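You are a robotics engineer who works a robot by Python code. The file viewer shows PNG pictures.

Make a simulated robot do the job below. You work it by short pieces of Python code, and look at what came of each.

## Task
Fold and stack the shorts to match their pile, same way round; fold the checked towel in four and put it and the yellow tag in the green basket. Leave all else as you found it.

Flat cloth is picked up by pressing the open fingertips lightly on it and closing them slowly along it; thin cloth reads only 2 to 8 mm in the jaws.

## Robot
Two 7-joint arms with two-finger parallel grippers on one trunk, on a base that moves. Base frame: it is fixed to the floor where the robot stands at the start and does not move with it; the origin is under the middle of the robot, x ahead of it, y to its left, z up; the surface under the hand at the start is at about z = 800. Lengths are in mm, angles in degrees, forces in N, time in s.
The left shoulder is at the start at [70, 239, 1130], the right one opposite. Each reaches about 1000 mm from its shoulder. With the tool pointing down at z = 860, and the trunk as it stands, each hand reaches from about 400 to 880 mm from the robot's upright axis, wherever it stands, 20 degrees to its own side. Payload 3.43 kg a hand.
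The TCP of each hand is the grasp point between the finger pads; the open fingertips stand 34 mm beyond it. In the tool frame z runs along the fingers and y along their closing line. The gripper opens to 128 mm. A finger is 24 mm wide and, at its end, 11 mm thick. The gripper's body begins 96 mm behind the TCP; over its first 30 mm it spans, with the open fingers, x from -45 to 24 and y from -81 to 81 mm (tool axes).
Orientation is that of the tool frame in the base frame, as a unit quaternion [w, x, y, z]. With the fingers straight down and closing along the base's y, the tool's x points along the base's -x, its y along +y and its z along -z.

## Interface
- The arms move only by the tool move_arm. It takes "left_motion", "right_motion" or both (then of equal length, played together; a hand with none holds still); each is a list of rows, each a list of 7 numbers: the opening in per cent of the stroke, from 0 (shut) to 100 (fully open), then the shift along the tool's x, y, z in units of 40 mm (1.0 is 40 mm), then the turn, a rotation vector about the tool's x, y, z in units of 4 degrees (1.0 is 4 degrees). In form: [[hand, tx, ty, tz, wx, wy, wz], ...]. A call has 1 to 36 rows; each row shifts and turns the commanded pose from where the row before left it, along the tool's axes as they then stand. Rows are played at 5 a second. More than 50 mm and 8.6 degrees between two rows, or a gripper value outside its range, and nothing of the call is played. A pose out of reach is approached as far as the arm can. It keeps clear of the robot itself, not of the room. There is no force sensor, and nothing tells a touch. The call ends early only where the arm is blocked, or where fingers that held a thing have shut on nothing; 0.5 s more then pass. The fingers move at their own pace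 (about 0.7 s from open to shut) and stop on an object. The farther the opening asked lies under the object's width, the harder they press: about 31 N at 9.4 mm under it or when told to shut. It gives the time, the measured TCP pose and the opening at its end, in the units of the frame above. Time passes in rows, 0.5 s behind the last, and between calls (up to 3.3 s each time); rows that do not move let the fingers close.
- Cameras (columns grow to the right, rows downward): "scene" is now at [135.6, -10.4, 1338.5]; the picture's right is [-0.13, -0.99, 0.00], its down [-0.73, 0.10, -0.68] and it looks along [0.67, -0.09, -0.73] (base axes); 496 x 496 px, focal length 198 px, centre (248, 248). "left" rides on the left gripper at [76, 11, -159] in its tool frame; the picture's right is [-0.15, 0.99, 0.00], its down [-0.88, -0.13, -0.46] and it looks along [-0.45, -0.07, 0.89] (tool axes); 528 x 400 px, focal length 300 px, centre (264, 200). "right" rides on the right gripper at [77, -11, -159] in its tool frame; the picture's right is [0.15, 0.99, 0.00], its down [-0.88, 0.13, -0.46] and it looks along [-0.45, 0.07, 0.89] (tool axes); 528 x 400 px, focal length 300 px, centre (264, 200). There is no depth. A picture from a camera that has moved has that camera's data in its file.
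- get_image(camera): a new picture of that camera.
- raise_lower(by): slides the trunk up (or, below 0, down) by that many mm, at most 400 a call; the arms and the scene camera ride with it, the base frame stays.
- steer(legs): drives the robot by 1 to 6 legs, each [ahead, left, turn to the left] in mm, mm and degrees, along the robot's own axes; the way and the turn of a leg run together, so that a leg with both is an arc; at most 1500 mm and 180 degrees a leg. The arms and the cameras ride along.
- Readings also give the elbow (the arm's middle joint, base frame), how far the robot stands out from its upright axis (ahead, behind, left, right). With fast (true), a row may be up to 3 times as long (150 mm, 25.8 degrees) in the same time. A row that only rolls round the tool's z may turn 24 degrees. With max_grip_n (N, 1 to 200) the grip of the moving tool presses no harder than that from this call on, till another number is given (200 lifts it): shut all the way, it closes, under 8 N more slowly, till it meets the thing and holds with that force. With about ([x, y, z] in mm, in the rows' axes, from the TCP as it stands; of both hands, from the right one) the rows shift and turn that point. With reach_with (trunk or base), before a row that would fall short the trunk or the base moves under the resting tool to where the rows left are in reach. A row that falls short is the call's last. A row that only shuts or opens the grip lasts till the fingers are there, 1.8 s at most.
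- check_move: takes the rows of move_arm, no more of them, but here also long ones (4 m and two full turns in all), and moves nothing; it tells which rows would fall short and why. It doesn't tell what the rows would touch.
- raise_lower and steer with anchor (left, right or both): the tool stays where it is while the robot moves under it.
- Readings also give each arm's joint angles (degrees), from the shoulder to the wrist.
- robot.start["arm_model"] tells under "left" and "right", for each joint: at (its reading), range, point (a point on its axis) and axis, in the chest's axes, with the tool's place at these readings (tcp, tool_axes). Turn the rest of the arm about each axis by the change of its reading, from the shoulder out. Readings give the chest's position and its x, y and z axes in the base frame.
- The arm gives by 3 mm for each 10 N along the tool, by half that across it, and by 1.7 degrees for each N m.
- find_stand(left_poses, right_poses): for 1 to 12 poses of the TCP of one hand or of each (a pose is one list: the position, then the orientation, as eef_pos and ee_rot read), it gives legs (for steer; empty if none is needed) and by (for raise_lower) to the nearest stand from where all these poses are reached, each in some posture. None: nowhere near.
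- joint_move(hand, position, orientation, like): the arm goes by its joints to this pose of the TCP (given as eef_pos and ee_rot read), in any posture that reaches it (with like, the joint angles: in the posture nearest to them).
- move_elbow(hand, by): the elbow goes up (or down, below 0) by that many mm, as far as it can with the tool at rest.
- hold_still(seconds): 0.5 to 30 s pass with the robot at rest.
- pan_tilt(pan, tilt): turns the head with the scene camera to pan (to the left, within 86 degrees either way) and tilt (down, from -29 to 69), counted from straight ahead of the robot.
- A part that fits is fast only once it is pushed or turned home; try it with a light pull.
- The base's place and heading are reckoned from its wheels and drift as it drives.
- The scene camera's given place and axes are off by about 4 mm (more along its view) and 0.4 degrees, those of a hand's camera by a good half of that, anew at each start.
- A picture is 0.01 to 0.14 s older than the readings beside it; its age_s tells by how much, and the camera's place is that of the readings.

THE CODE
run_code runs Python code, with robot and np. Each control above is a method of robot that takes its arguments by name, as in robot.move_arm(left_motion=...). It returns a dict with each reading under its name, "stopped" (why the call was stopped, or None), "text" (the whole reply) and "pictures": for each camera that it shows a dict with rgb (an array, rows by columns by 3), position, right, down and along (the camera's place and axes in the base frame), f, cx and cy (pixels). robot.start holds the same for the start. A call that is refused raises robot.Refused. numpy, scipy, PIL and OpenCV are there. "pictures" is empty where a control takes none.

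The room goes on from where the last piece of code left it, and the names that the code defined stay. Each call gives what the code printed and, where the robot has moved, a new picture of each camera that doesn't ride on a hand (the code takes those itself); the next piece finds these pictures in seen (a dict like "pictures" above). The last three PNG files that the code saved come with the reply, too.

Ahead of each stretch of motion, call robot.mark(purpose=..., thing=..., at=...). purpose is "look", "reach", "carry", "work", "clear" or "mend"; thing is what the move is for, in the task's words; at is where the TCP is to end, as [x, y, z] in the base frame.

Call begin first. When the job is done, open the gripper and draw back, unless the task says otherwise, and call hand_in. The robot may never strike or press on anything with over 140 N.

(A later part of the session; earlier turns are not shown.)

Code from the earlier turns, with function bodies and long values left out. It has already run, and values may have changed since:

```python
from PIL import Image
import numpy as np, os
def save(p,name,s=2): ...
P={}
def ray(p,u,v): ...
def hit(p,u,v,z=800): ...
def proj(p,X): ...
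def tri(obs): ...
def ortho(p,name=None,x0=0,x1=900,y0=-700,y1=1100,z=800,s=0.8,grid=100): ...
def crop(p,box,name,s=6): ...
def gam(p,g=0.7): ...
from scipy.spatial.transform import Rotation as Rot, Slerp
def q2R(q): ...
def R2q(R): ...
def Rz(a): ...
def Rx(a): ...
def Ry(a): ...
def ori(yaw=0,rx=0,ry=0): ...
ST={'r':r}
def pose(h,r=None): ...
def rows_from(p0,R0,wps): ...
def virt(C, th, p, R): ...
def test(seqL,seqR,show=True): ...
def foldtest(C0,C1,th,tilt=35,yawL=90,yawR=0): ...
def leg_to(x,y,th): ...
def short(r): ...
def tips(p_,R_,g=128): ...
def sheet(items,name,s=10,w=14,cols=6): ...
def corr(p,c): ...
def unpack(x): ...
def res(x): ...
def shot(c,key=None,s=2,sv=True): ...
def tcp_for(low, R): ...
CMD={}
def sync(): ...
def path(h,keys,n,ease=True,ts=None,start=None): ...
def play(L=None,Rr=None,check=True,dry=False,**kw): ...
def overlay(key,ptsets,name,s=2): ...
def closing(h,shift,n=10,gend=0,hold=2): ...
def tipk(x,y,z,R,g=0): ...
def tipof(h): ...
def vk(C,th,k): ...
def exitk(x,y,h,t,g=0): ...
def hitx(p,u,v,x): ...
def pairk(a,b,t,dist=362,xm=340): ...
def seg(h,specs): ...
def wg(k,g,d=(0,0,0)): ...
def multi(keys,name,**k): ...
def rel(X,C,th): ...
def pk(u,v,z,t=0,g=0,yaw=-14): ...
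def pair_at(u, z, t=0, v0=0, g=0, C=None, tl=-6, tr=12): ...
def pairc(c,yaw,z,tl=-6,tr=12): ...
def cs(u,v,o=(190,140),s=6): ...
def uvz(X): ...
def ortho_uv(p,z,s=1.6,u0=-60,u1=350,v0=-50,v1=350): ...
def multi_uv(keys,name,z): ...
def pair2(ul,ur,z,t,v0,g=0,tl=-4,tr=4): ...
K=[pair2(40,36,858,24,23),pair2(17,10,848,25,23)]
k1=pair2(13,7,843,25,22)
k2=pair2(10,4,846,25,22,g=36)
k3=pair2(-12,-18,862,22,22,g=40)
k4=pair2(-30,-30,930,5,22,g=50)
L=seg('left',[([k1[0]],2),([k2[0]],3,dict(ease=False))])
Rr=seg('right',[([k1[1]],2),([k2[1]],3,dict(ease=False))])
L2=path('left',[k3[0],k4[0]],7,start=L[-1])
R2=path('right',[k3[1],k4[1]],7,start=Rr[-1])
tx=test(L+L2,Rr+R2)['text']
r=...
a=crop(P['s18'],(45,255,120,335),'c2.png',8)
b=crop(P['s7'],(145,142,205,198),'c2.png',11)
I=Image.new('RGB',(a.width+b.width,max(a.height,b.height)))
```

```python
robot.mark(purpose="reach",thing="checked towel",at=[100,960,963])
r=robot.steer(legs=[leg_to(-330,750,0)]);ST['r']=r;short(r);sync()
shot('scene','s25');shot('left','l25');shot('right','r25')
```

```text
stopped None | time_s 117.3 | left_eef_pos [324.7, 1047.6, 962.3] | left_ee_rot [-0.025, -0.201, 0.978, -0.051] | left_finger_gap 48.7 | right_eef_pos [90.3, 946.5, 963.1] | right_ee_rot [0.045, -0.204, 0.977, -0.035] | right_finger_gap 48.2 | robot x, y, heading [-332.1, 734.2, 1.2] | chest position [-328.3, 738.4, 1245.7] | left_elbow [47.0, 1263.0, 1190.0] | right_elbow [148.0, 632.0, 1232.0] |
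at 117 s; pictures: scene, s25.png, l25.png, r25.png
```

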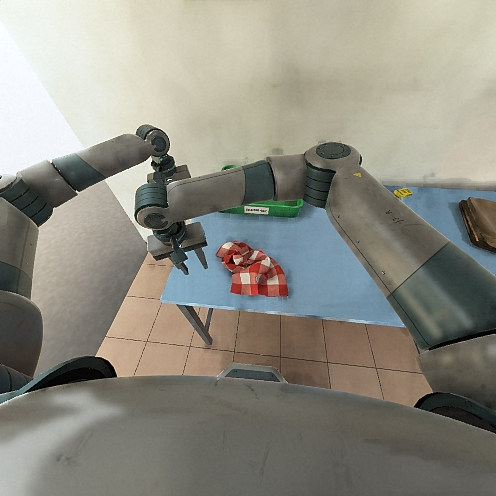

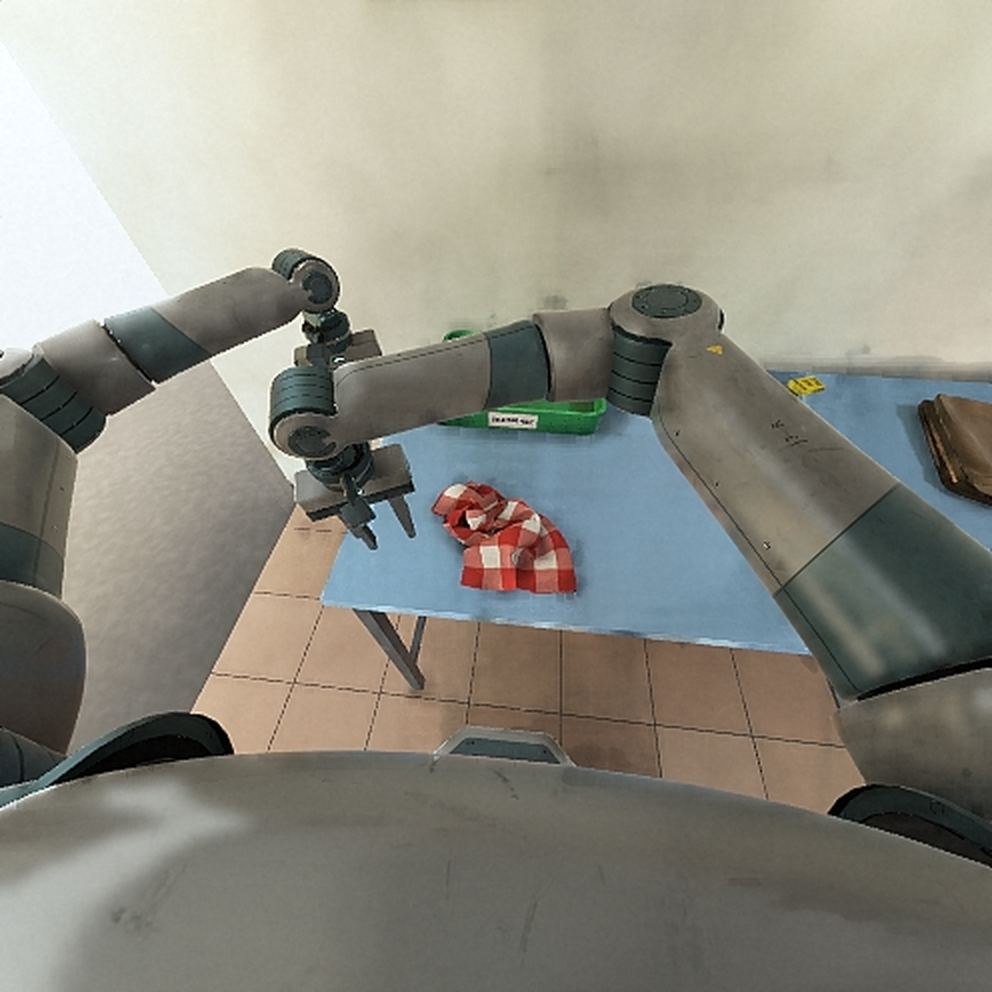

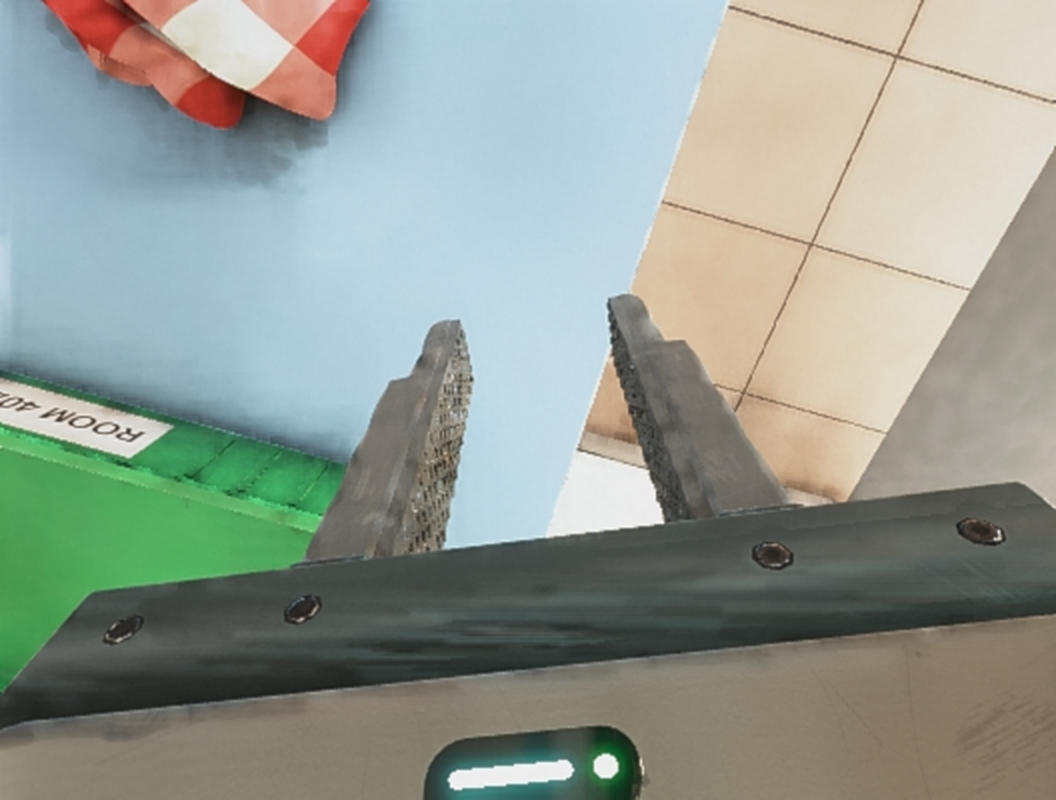

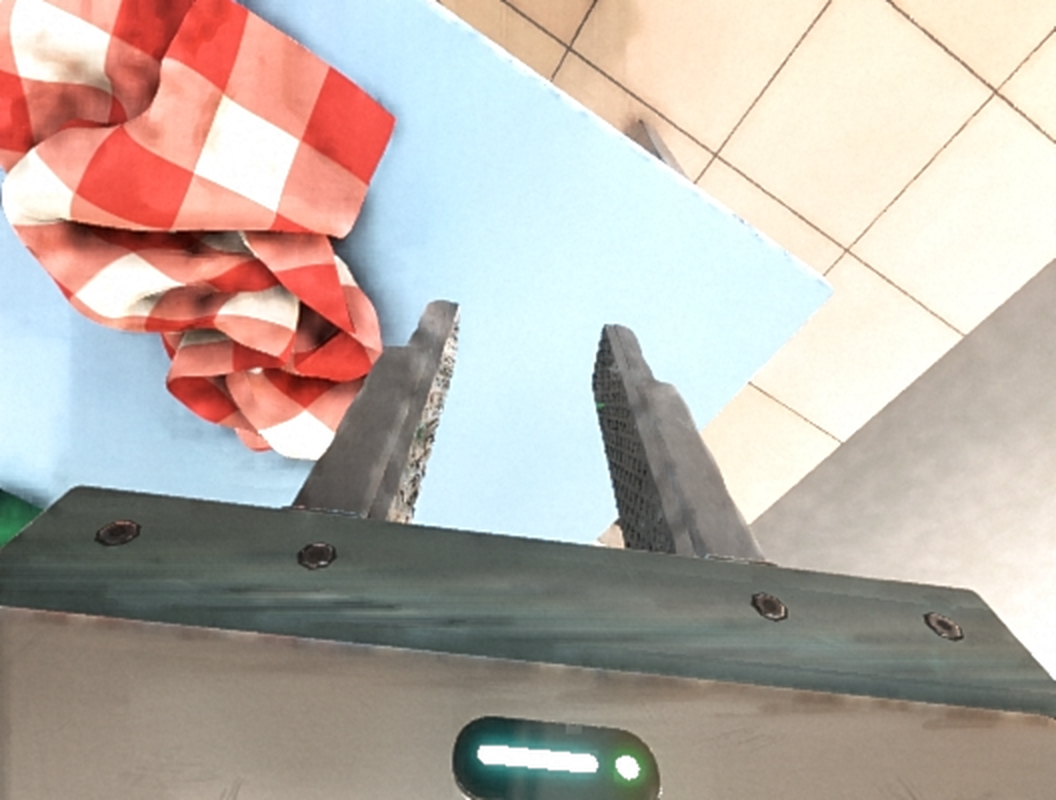

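```python
crop(P['s25'],(208,232,298,304),'c0.png',11)
multi(['s25','r25'],'o.png',x0=20,x1=360,y0=600,y1=1000,z=803,s=2.2,grid=50)
print('c2',tri([(P['s25'],462/2,586/2),(P['r25'],397/2,118/2)]),hit(P['r25'],397/2,118/2,801.5))
print('c1',hit(P['s25'],577/2,592/2,809),tri([(P['s25'],577/2,592/2),(P['s2c'],195.3,239),(P['l2c'],175.2,109)]))
```

```text
c2 (array([ 86.66, 845.22, 791.68]), [array([-0.1,  0.1]), array([-0.5,  0.3])]) [ 83.77 847.58 801.5 ]
c1 [ 89.57 644.42 809.  ] (array([ 89.92, 648.87, 812.58]), [array([-1.2, -0.7]), array([-0.2,  0.3]), array([-3.1, -2.8])])
at 117 s; pictures: c0.png, o.png
```

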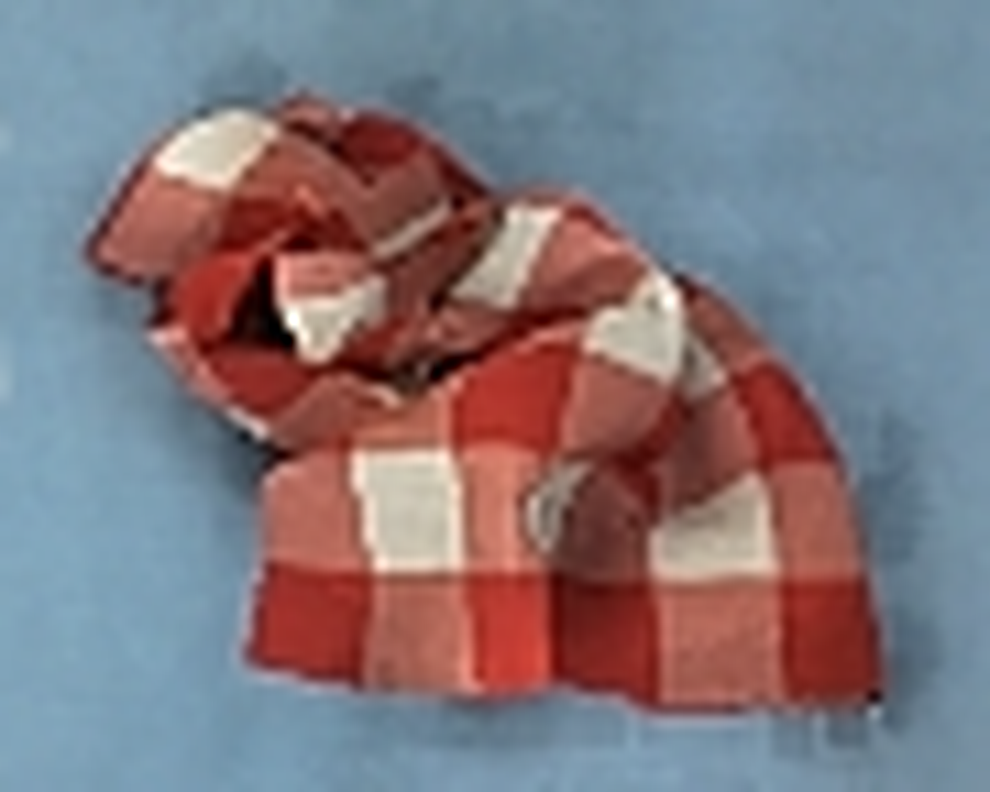

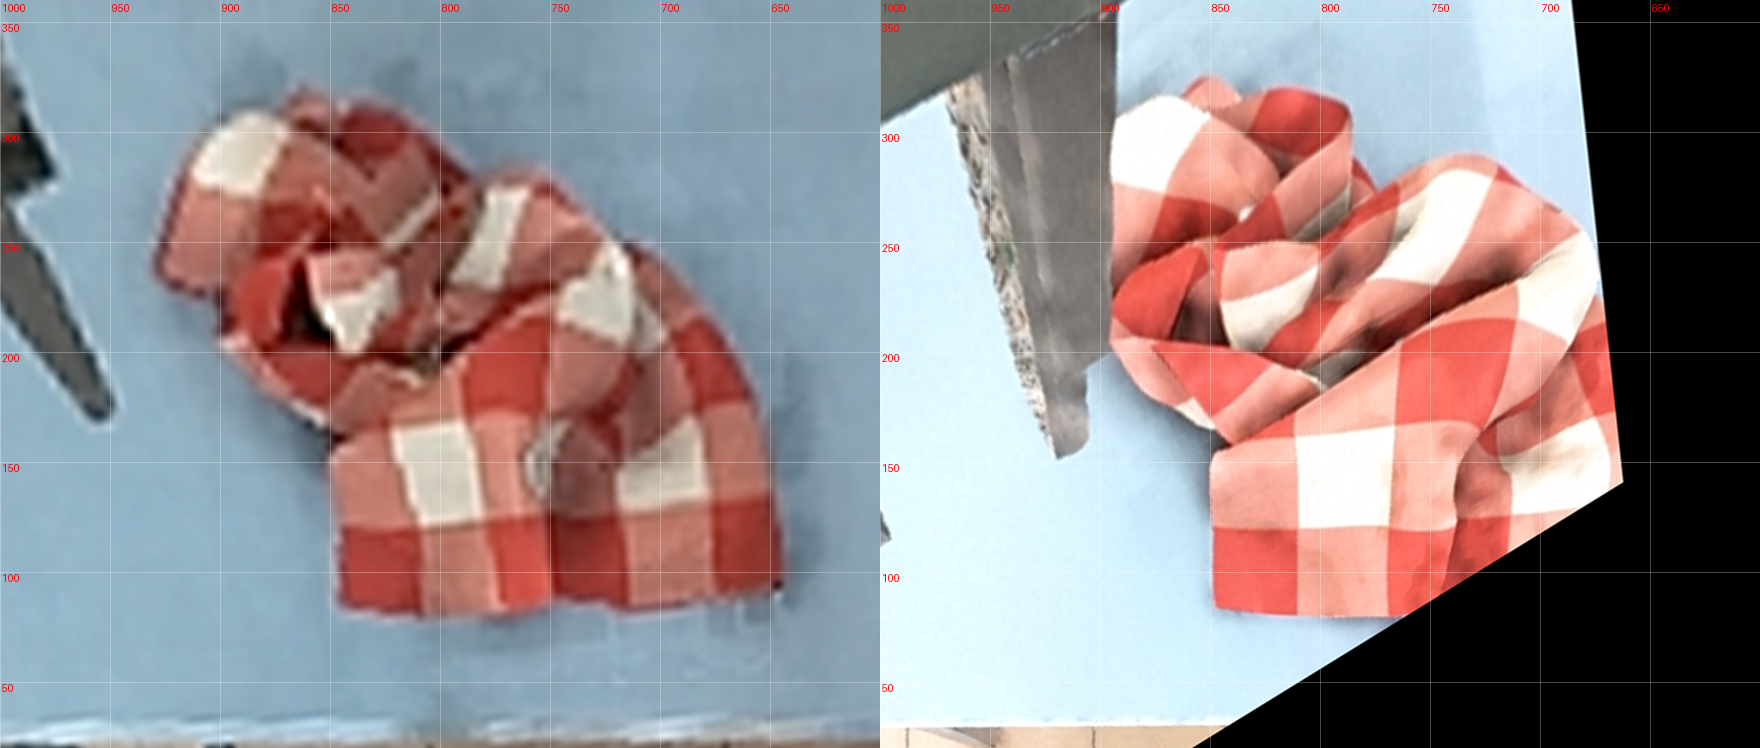

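```python
RT=ori(0,0,-12);print(RT.apply([0,0,1]))
gL=tcp_for([88,823,798.5],RT);gR=tcp_for([93,670,798.5],RT)
robot.mark(purpose="reach",thing="checked towel",at=gL.tolist())
L=path('left',[(gL+[60,70,110],ori(8,0,-6),42),(gL+[0,0,45],RT,40)],13,ts=[260,380]);Rr=path('right',[(gR+[0,10,110],ori(8,0,-6),42),(gR+[0,-45,45],RT,40)],13,ts=[260,380])
print([round(np.linalg.norm(a[0]-b[0])) for a,b in zip(L,Rr)])
```

```text
[ 0.21  0.   -0.98]
[250, 242, 236, 231, 228, 226, 224, 221, 217, 212, 207, 202, 198]
at 117 s; pictures: none, as the robot has not moved
```

```python
r=play(L,Rr)
if r:
    shot('scene','s26',sv=False);shot('left','l26',sv=False);shot('right','r26',sv=False)
    overlay('l26',[tips(gL,RT,42)],'a.png');overlay('r26',[tips(gR,RT,42)],'b.png')
    multi(['l26','r26'],'o.png',x0=50,x1=250,y0=600,y1=900,z=803,s=3,grid=20)
```

```text
left_motion 13 max step mm 33.4 deg 2.8
right_motion 13 max step mm 38.9 deg 2.7
stopped: None t 121.2
left [ 90.9 825.2 879.8] err [-1.28  2.2   0.65] rot err [-0.11  0.18 -0.01] gap 39.8 elbow [94.0, 1159.0, 1106.0]
right [ 96.9 625.5 880.1] err [-0.28  0.5   0.95] rot err [-0.25 -0.06  0.2 ] gap 39.2 elbow [113.0, 300.0, 1170.0]
at 121 s; pictures: scene, a.png, b.png, o.png
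```

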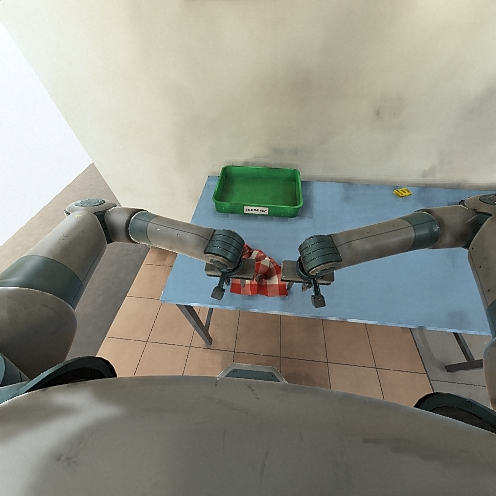

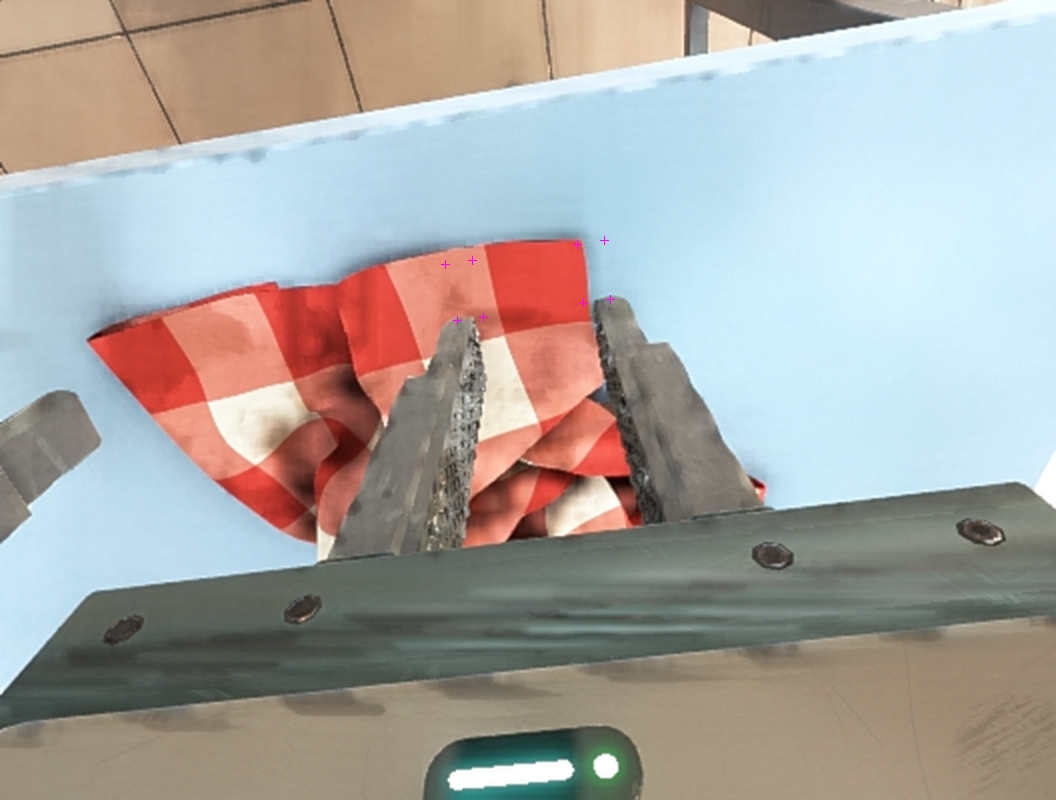

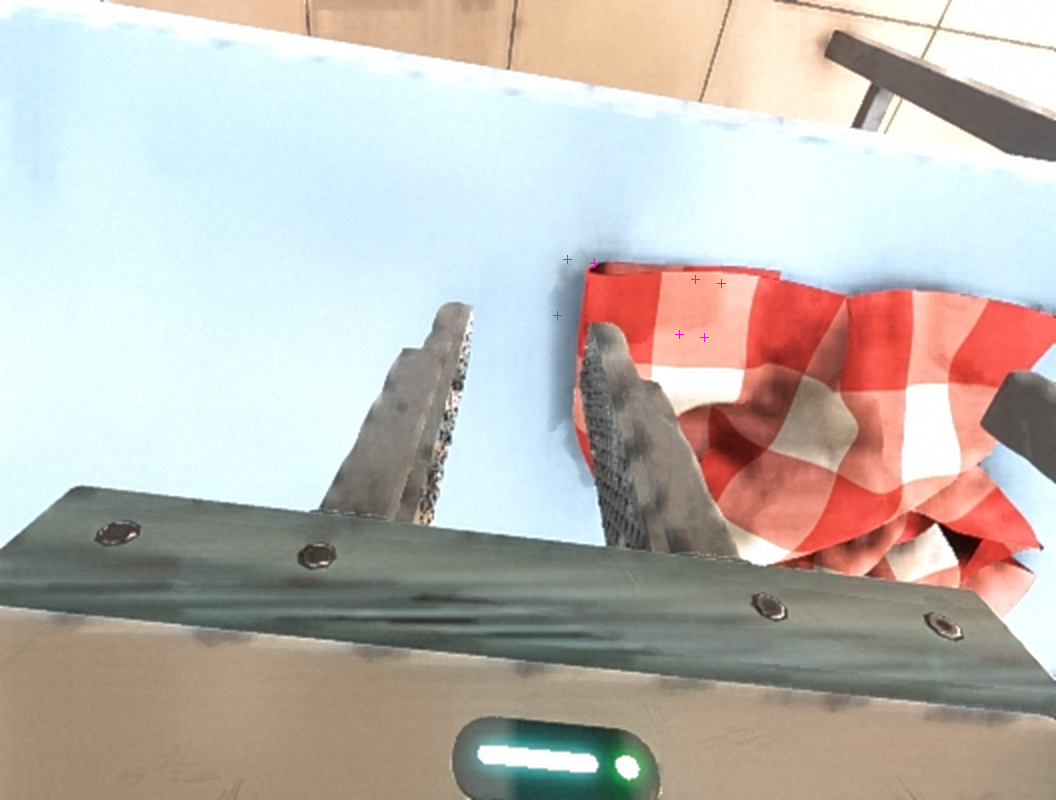

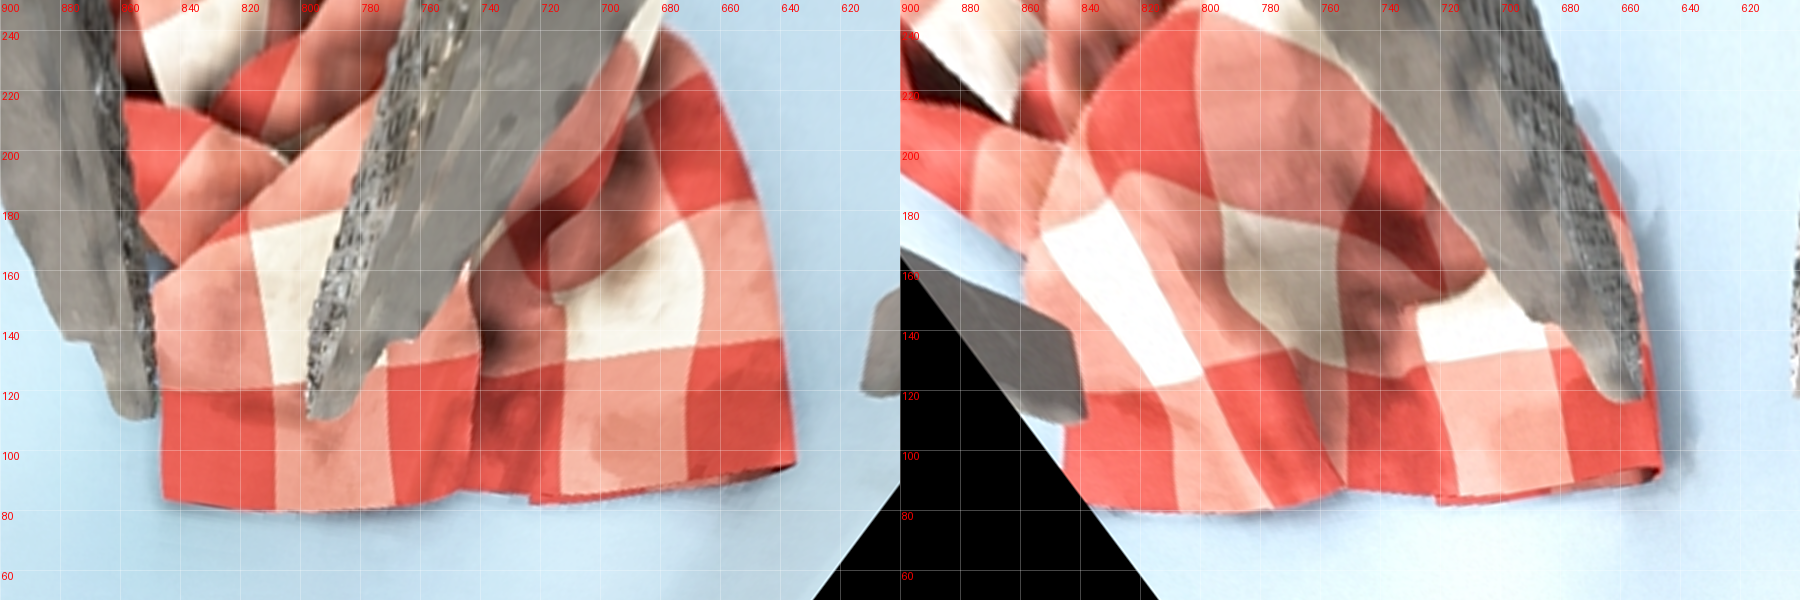

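```python
gL=tcp_for([88,815,798.3],RT)
robot.mark(purpose="reach",thing="checked towel",at=gL.tolist())
L=path('left',[(gL,RT,44)],5)
n=9
L+=[(gL+[0,8*i/n,0],RT,44-44*i/n) for i in range(1,n+1)];L+=[L[-1]]
r=play(L,None)
shot('left','l27')
```

```text
left_motion 15 max step mm 12.0 deg 0.0
stopped: None t 126.1
left [ 90.9 823.7 837.2] err [-1.28  0.7   3.25] rot err [-0.35 -0.05  0.08] gap 2.5 elbow [83.0, 1160.0, 1082.0]
right [ 96.8 625.3 880.2] err [-0.38  0.3   1.05] rot err [-0.25 -0.06  0.2 ] gap 39.2 elbow [113.0, 300.0, 1170.0]
at 126 s; pictures: scene, l27.png
```

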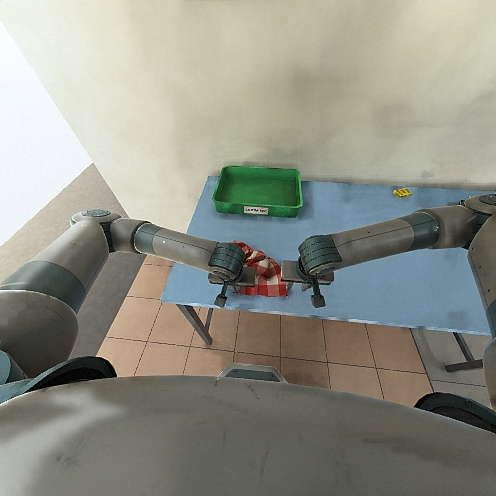

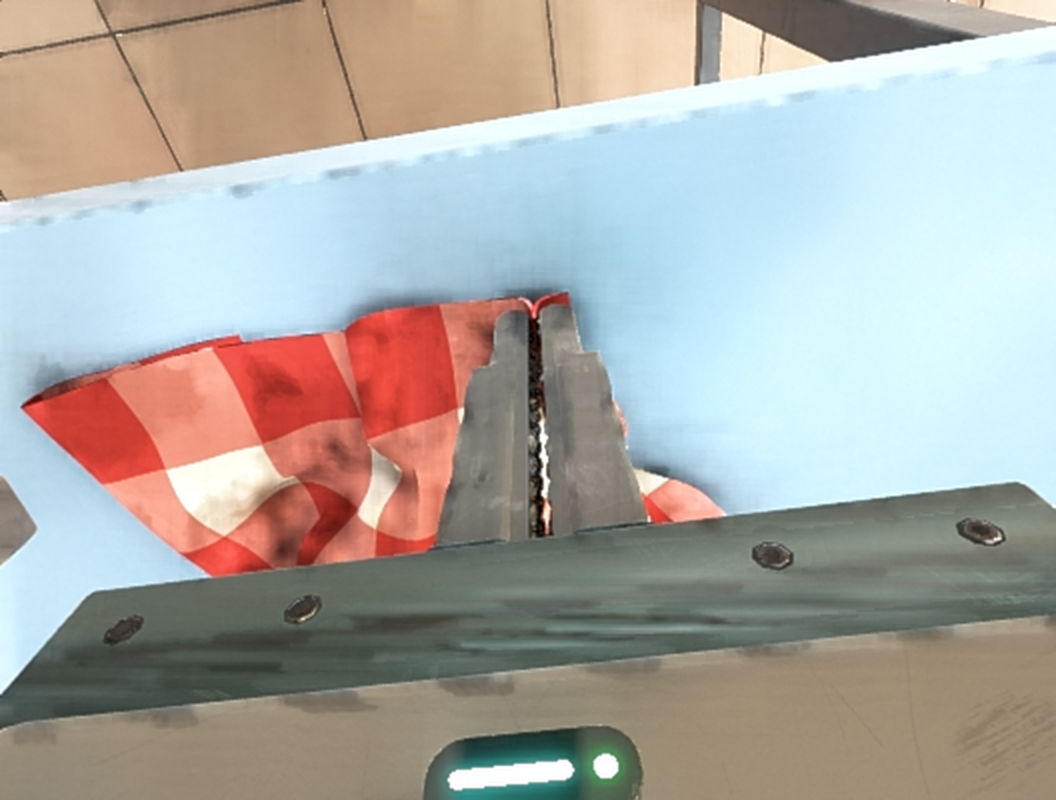

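```python
L=path('left',[tipk(100,815,950,RT),tipk(105,815,1075,RT),tipk(100,885,1072,RT),tipk(90,960,975,RT)],20)
robot.mark(purpose="work",thing="checked towel",at=L[-1][0].tolist())
r=play(L,None)
if r:
    shot('scene','s28',sv=False);crop(P['s28'],(170,200,330,330),'c0.png',6);shot('left','l28');shot('right','r28')
```

```text
left_motion 20 max step mm 40.1 deg 0.0
CHECK: left hand would fall short: row 18, 20 (row 18: joint 4 at its end (1 is at the shoulder); short by 22.0 mm and 0.0 degrees; the last pose is in reach with the trunk moved by -100.0 mm; with reach_with the robot looks for a place from which the rows are in reach)
at 126 s; pictures: scene
```

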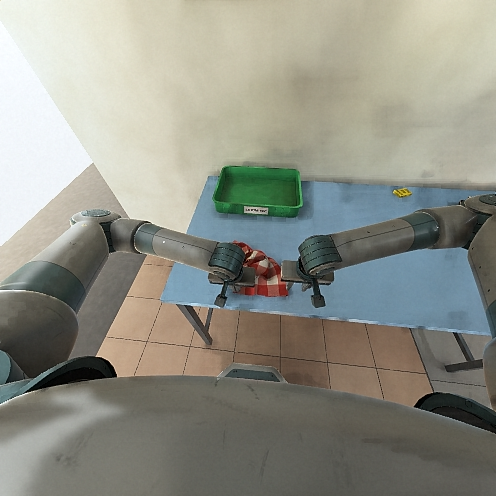

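```python
RU=ori(0,0,8)
L=path('left',[tipk(100,815,950,ori(0,0,-2)),tipk(105,815,1075,RU),tipk(100,885,1072,RU),tipk(92,960,975,RU)],20)
robot.mark(purpose="work",thing="checked towel",at=L[-1][0].tolist())
r=play(L,None)
if r:
    shot('scene','s28',sv=False);crop(P['s28'],(170,200,330,330),'c0.png',6);shot('left','l28');shot('right','r28')
```

```text
left_motion 20 max step mm 40.1 deg 2.5
stopped: None t 131.3
left [  96.   962.2 1009.5] err [-0.73  2.2   0.83] rot err [ 0.   -0.09  0.  ] gap 2.5 elbow [29.0, 1286.0, 1221.0]
right [ 97.  626.  880.2] err [-0.18  1.    1.05] rot err [-0.24 -0.06  0.09] gap 39.2 elbow [113.0, 301.0, 1171.0]
at 131 s; pictures: scene, c0.png, l28.png, r28.png
```

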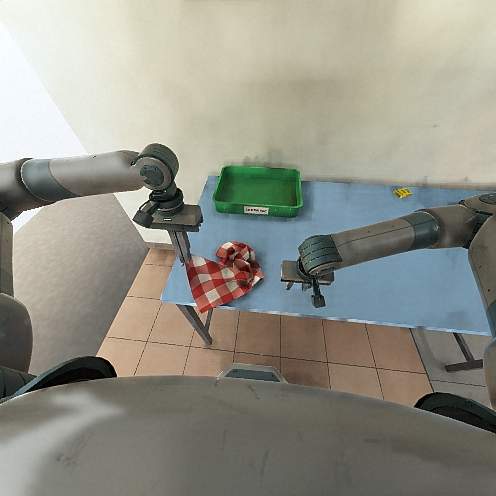

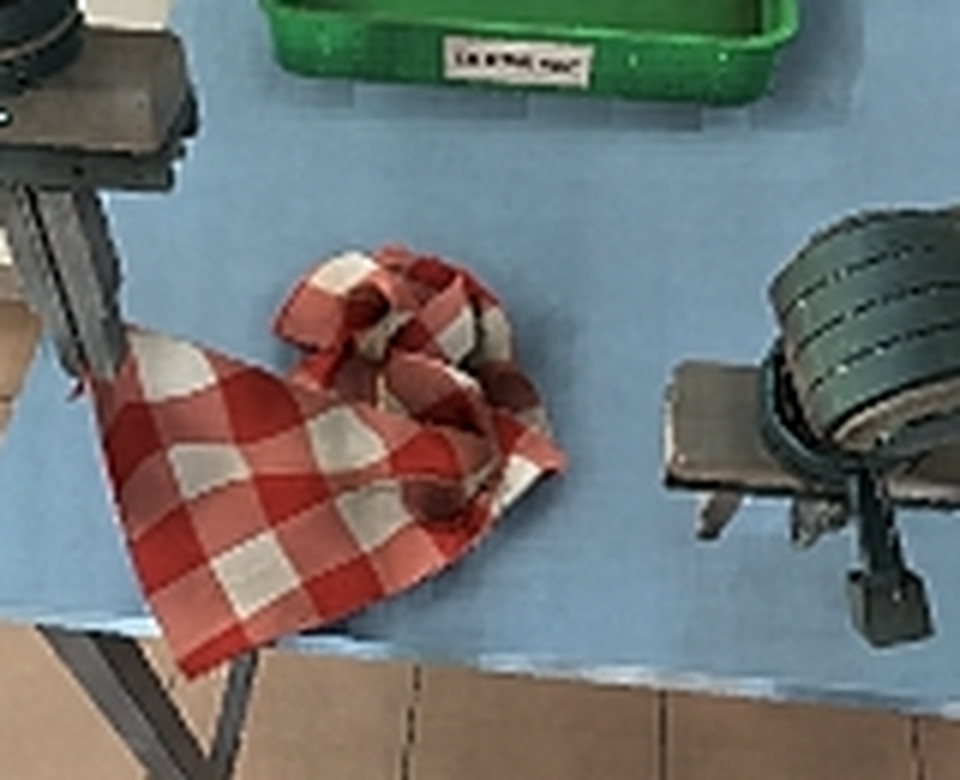

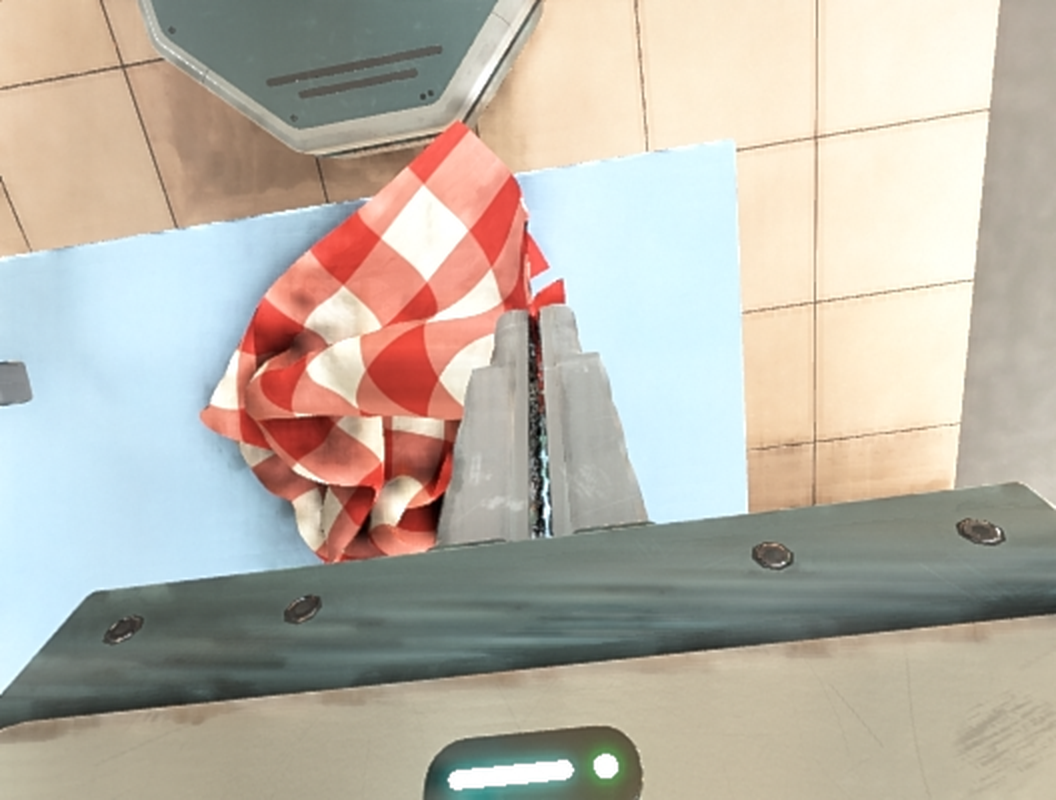

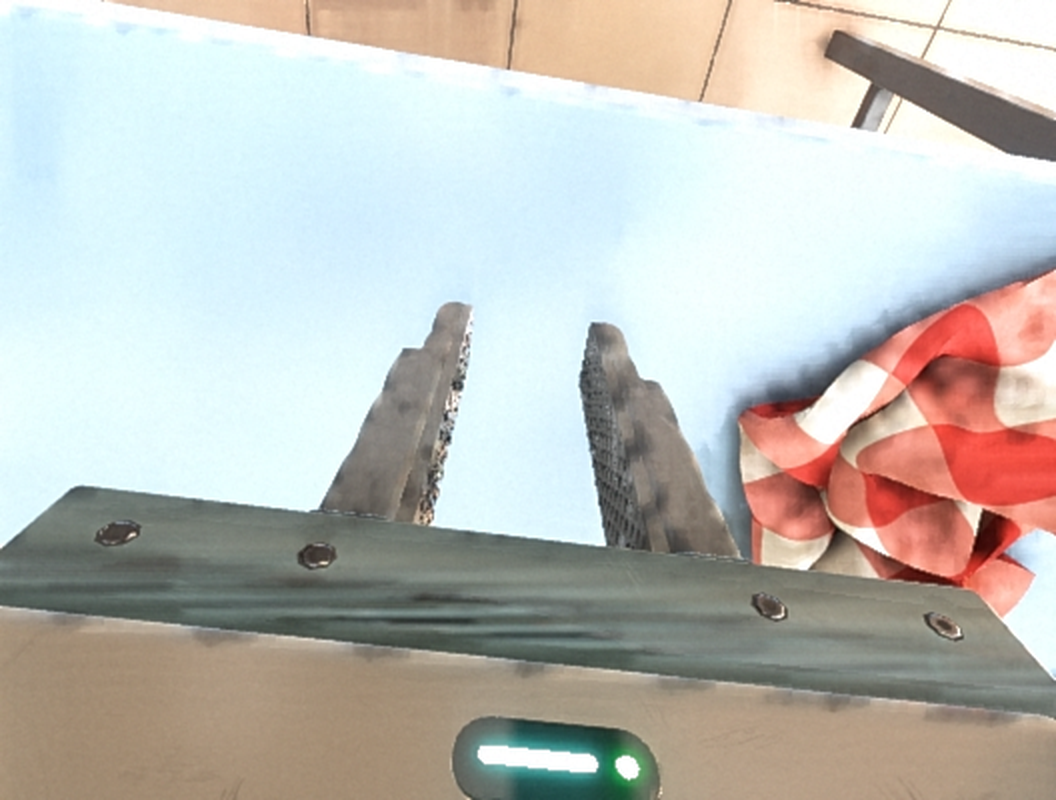

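```python
print('fold',tri([(P['l28'],458/2,121/2),(P['s28'],170+187/6,200+680/6)]),'corner',hit(P['l28'],549/2,268/2,803))
L=path('left',[tipk(130,920,1090,RU),tipk(190,860,1200,RU)],12)
robot.mark(purpose="work",thing="checked towel",at=L[-1][0].tolist())
r=play(L,None)
if r:
    shot('scene','s29',sv=False);crop(P['s29'],(150,130,330,330),'c0.png',5);shot('left','l29');shot('right','r29')
```

```text
fold (array([ -0.86, 928.07, 805.99]), [array([ 0.1, -0. ]), array([ 0., -0.])]) corner [ 88.24 967.88 803.  ]
left_motion 12 max step mm 28.9 deg 0.0
stopped: None t 134.8
left [ 193.7  861.8 1234. ] err [-1.03  1.8   0.33] rot err [ 0.   -0.09  0.  ] gap 2.5 elbow [88.0, 1164.0, 1397.0]
right [ 97.  625.5 880.1] err [-0.18  0.5   0.95] rot err [-0.25 -0.06  0.2 ] gap 39.2 elbow [113.0, 301.0, 1171.0]
at 135 s; pictures: scene, c0.png, l29.png, r29.png
```

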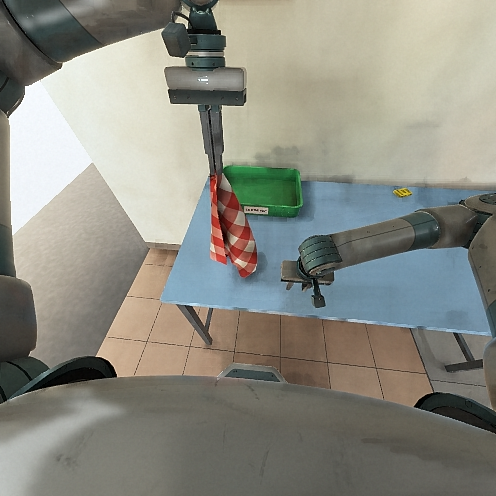

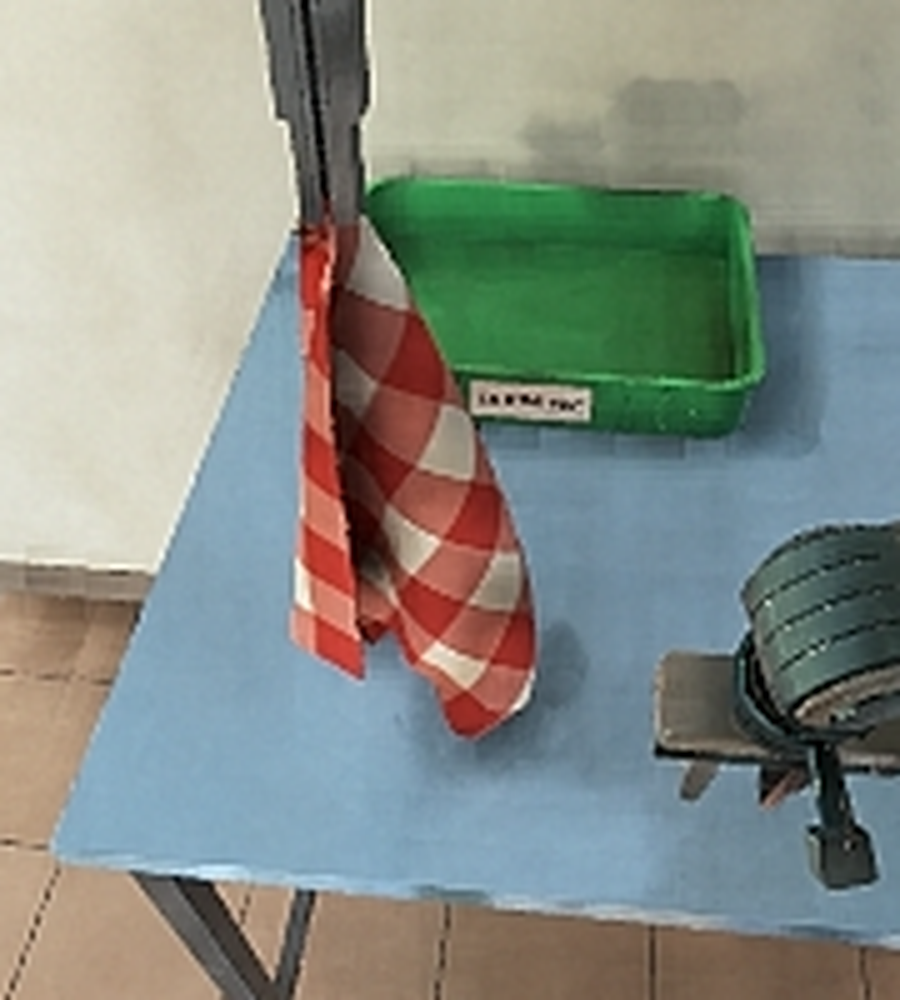

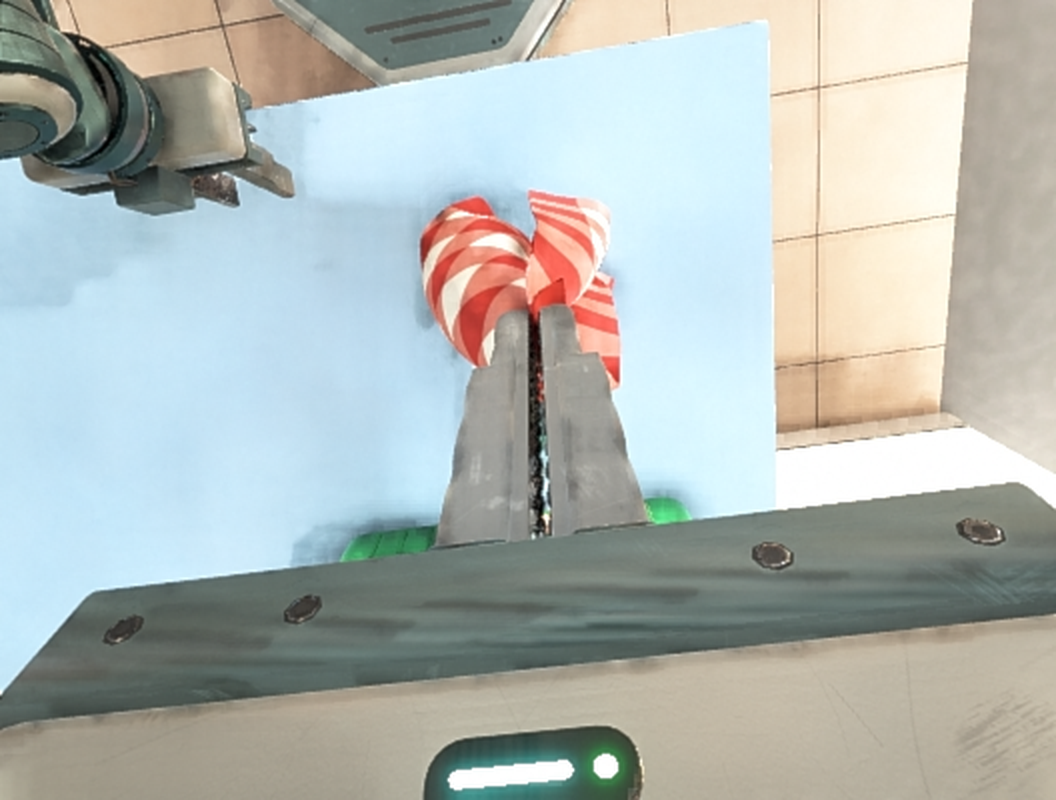

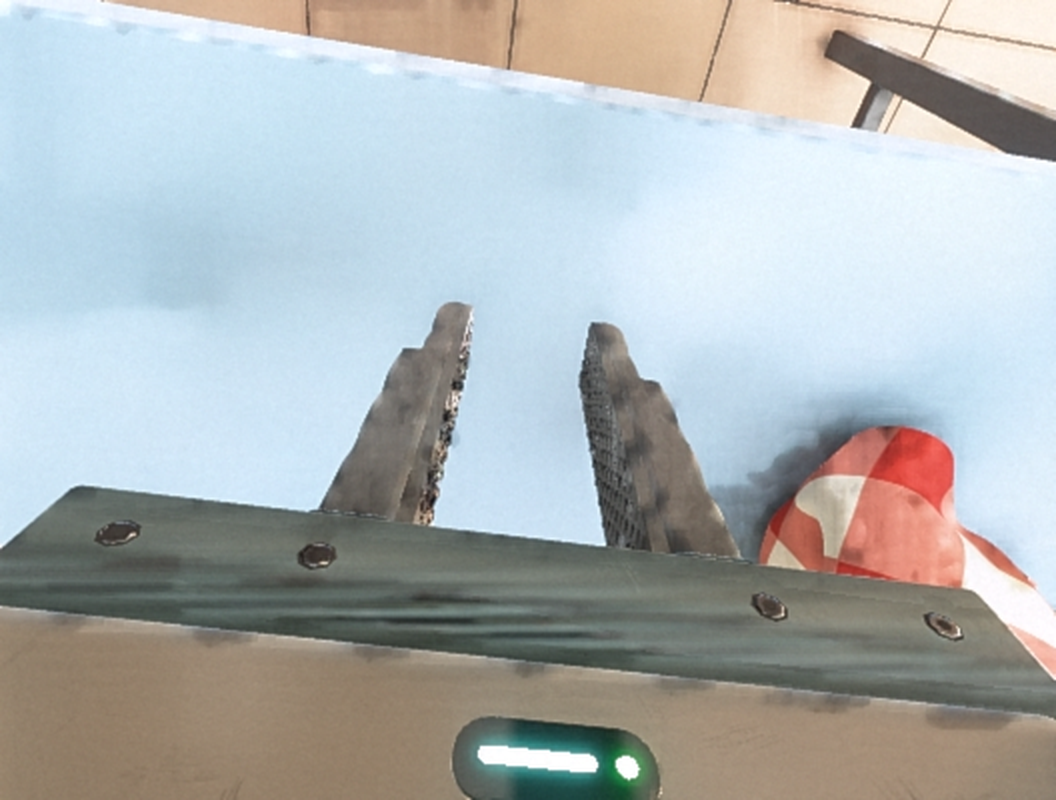

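```python
shot('scene','s30',sv=False);shot('left','l30',sv=False)
crop(P['s30'],(195,165,275,290),'c0.png',9);crop(P['l30'],(200,85,330,205),'c1.png',8)
```

```text
at 135 s; pictures: c0.png, c1.png
```

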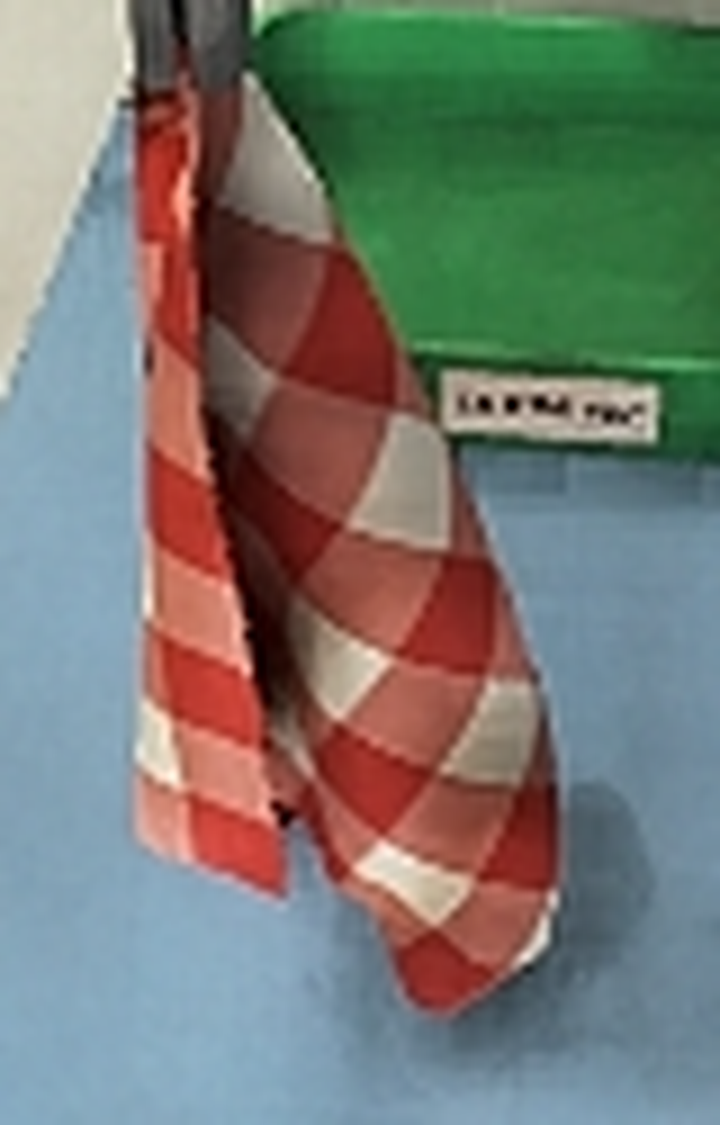

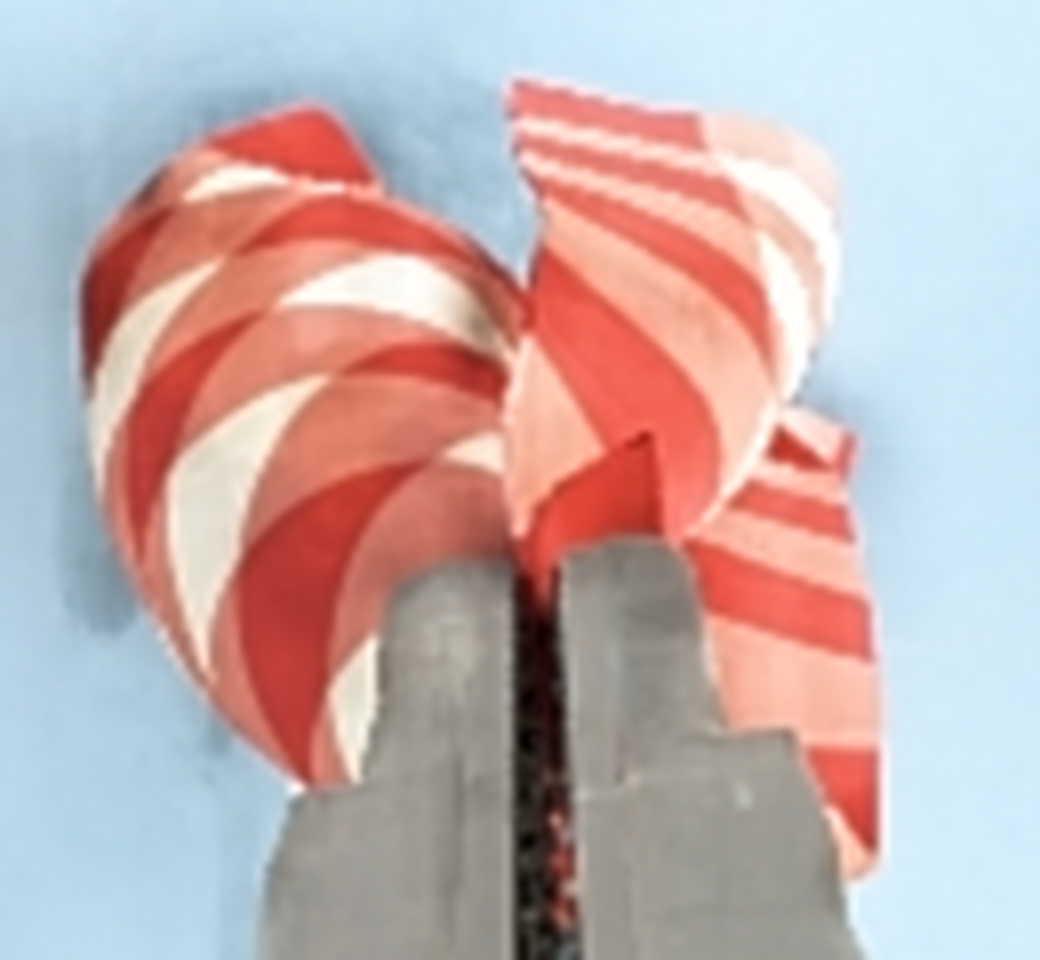

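```python
S=P['s30'];Lc=P['l30'];so=(195,165);lo=(200,85)
T={}
for n,a,b in [('corner',(284,898),(510,79)),('bottom 1 check',(193,866),(698,114)),('edge up 1',(273,832),(513,118)),('inner',(183,789),(712,154)),('edge up 3',(250,672),(520,156)),('fold bottom',(133,838),(836,180))]:
    Xp,e=tri([(S,*cs(*a,so,9)),(Lc,*cs(*b,lo,8))]);T[n]=Xp;print(n,Xp,e)
print(tipof('left'),np.linalg.norm(T['corner']-tipof('left')))
```

```text
corner [138.14 858.7  895.96] [array([ 0.2, -0.1]), array([ 0.4, -0.2])]
bottom 1 check [150.16 895.31 893.53] [array([ 0.3, -0.1]), array([ 0.5, -0.3])]
edge up 1 [144.88 859.86 929.01] [array([ 0.5, -0.1]), array([ 0.9, -0.5])]
inner [156.82 895.05 933.36] [array([ 0.3, -0.1]), array([ 0.5, -0.3])]
edge up 3 [ 150.15  861.21 1010.88] [array([ 0.2, -0.1]), array([ 0.4, -0.2])]
fold bottom [167.12 923.03 883.49] [array([ 0.5, -0.1]), array([ 0.9, -0.5])]
[ 189.02  861.8  1200.32] 308.60177059932136
at 135 s; pictures: none, as the robot has not moved
```

```python
def Rfrom(z,x):
    z=np.array(z,float);z/=np.linalg.norm(z);x=np.array(x,float);x-=z*(x@z);x/=np.linalg.norm(x)
    return Rot.from_matrix(np.array([x,np.cross(z,x),z]).T)
bdir=np.array([np.cos(np.radians(74)),np.sin(np.radians(74)),-0.12]);bdir/=np.linalg.norm(bdir)
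gt=np.array([148.5,883,909.])
for sgn in (1,-1):
    RG=Rfrom(bdir,[0,0,sgn])
    Rr=path('right',[tipk(*(gt-130*bdir+[-10,0,-10]),Slerp([0,1],Rot.concatenate([CMD['right'][1],RG]))(0.7),44),tipk(*(gt-75*bdir),RG,44)],18)
    Rr2=[tipk(*gt,RG,44),tipk(190,690,1000,Rx(-45)*RG),tipk(195,610,1190,ori(25-90*sgn)),tipk(410,710,970,ori(25-90*sgn)),tipk(255,640,830,Rot.from_rotvec(np.radians(-30)*np.array([-.423,.906,0]))*ori(25-90*sgn))]
    print(sgn,test(None,Rr+Rr2,False)['text'])
```

```text
1 every row is in reach
-1 right hand would fall short: row 5, 6, 7, 8, 9, 10, 11, 12, 13, 14, 15 (row 5: joint 4 at its end (1 is at the shoulder); short by 5.0 mm and 3.0 degrees; another posture of the arm reaches the last pose; with reach_with the robot looks for a place from which the rows are in reach)
at 135 s; pictures: scene
```

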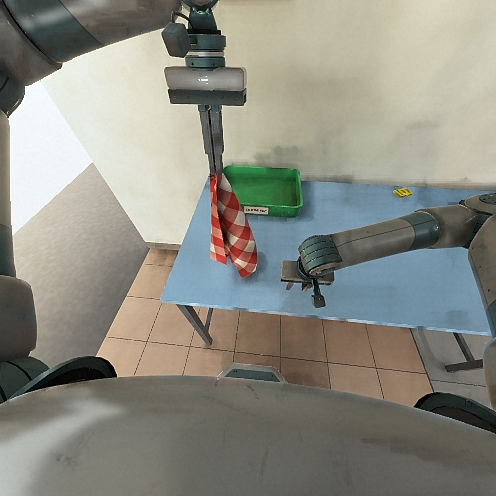

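```python
RG=Rfrom(bdir,[0,0,1])
Rr=path('right',[tipk(*(gt-135*bdir+[-12,0,-10]),Slerp([0,1],Rot.concatenate([CMD['right'][1],RG]))(0.72),40),tipk(*(gt-75*bdir),RG,40)],20)
box=np.array([[x,y,z] for x in(-45,24) for y in(-81,81) for z in(-96,-150)]+[[100,-11,-160],[0,0,34]])
print('lowest',min((p+R.apply(box))[:,2].min() for p,R,g in Rr))
print('bulge',tri([(S,*cs(430,880,so,9)),(Lc,*cs(225,180,lo,8))]),tri([(S,*cs(340,660,so,9)),(Lc,*cs(410,283,lo,8))]))
robot.mark(purpose="reach",thing="checked towel",at=(gt-34*bdir).tolist())
r=play(None,Rr)
if r:
    shot('scene','s31',sv=False);crop(P['s31'],(180,160,330,310),'c0.png',6);shot('left','l31');shot('right','r31',sv=False)
    overlay('r31',[tips(gt-34*bdir,RG,2),np.array(list(T.values()))],'b.png')
```

```text
lowest 848.9592189234396
bulge (array([147.49, 802.68, 904.45]), [array([ 1. , -0.3]), array([ 1.9, -1.2])]) (array([168.23, 837.98, 997.62]), [array([-0.6,  0.1]), array([-1.2,  0.6])])
right_motion 20 max step mm 10.8 deg 8.7
Traceback (most recent call last):
  File "code66", line 8, in <module>
    r=play(None,Rr)
  File "code13", line 43, in play
    r=robot.move_arm(**k,**kw);ST['r']=r
Refused: row 10 steps farther than a row can; nothing moved
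at 135 s; pictures: scene
```

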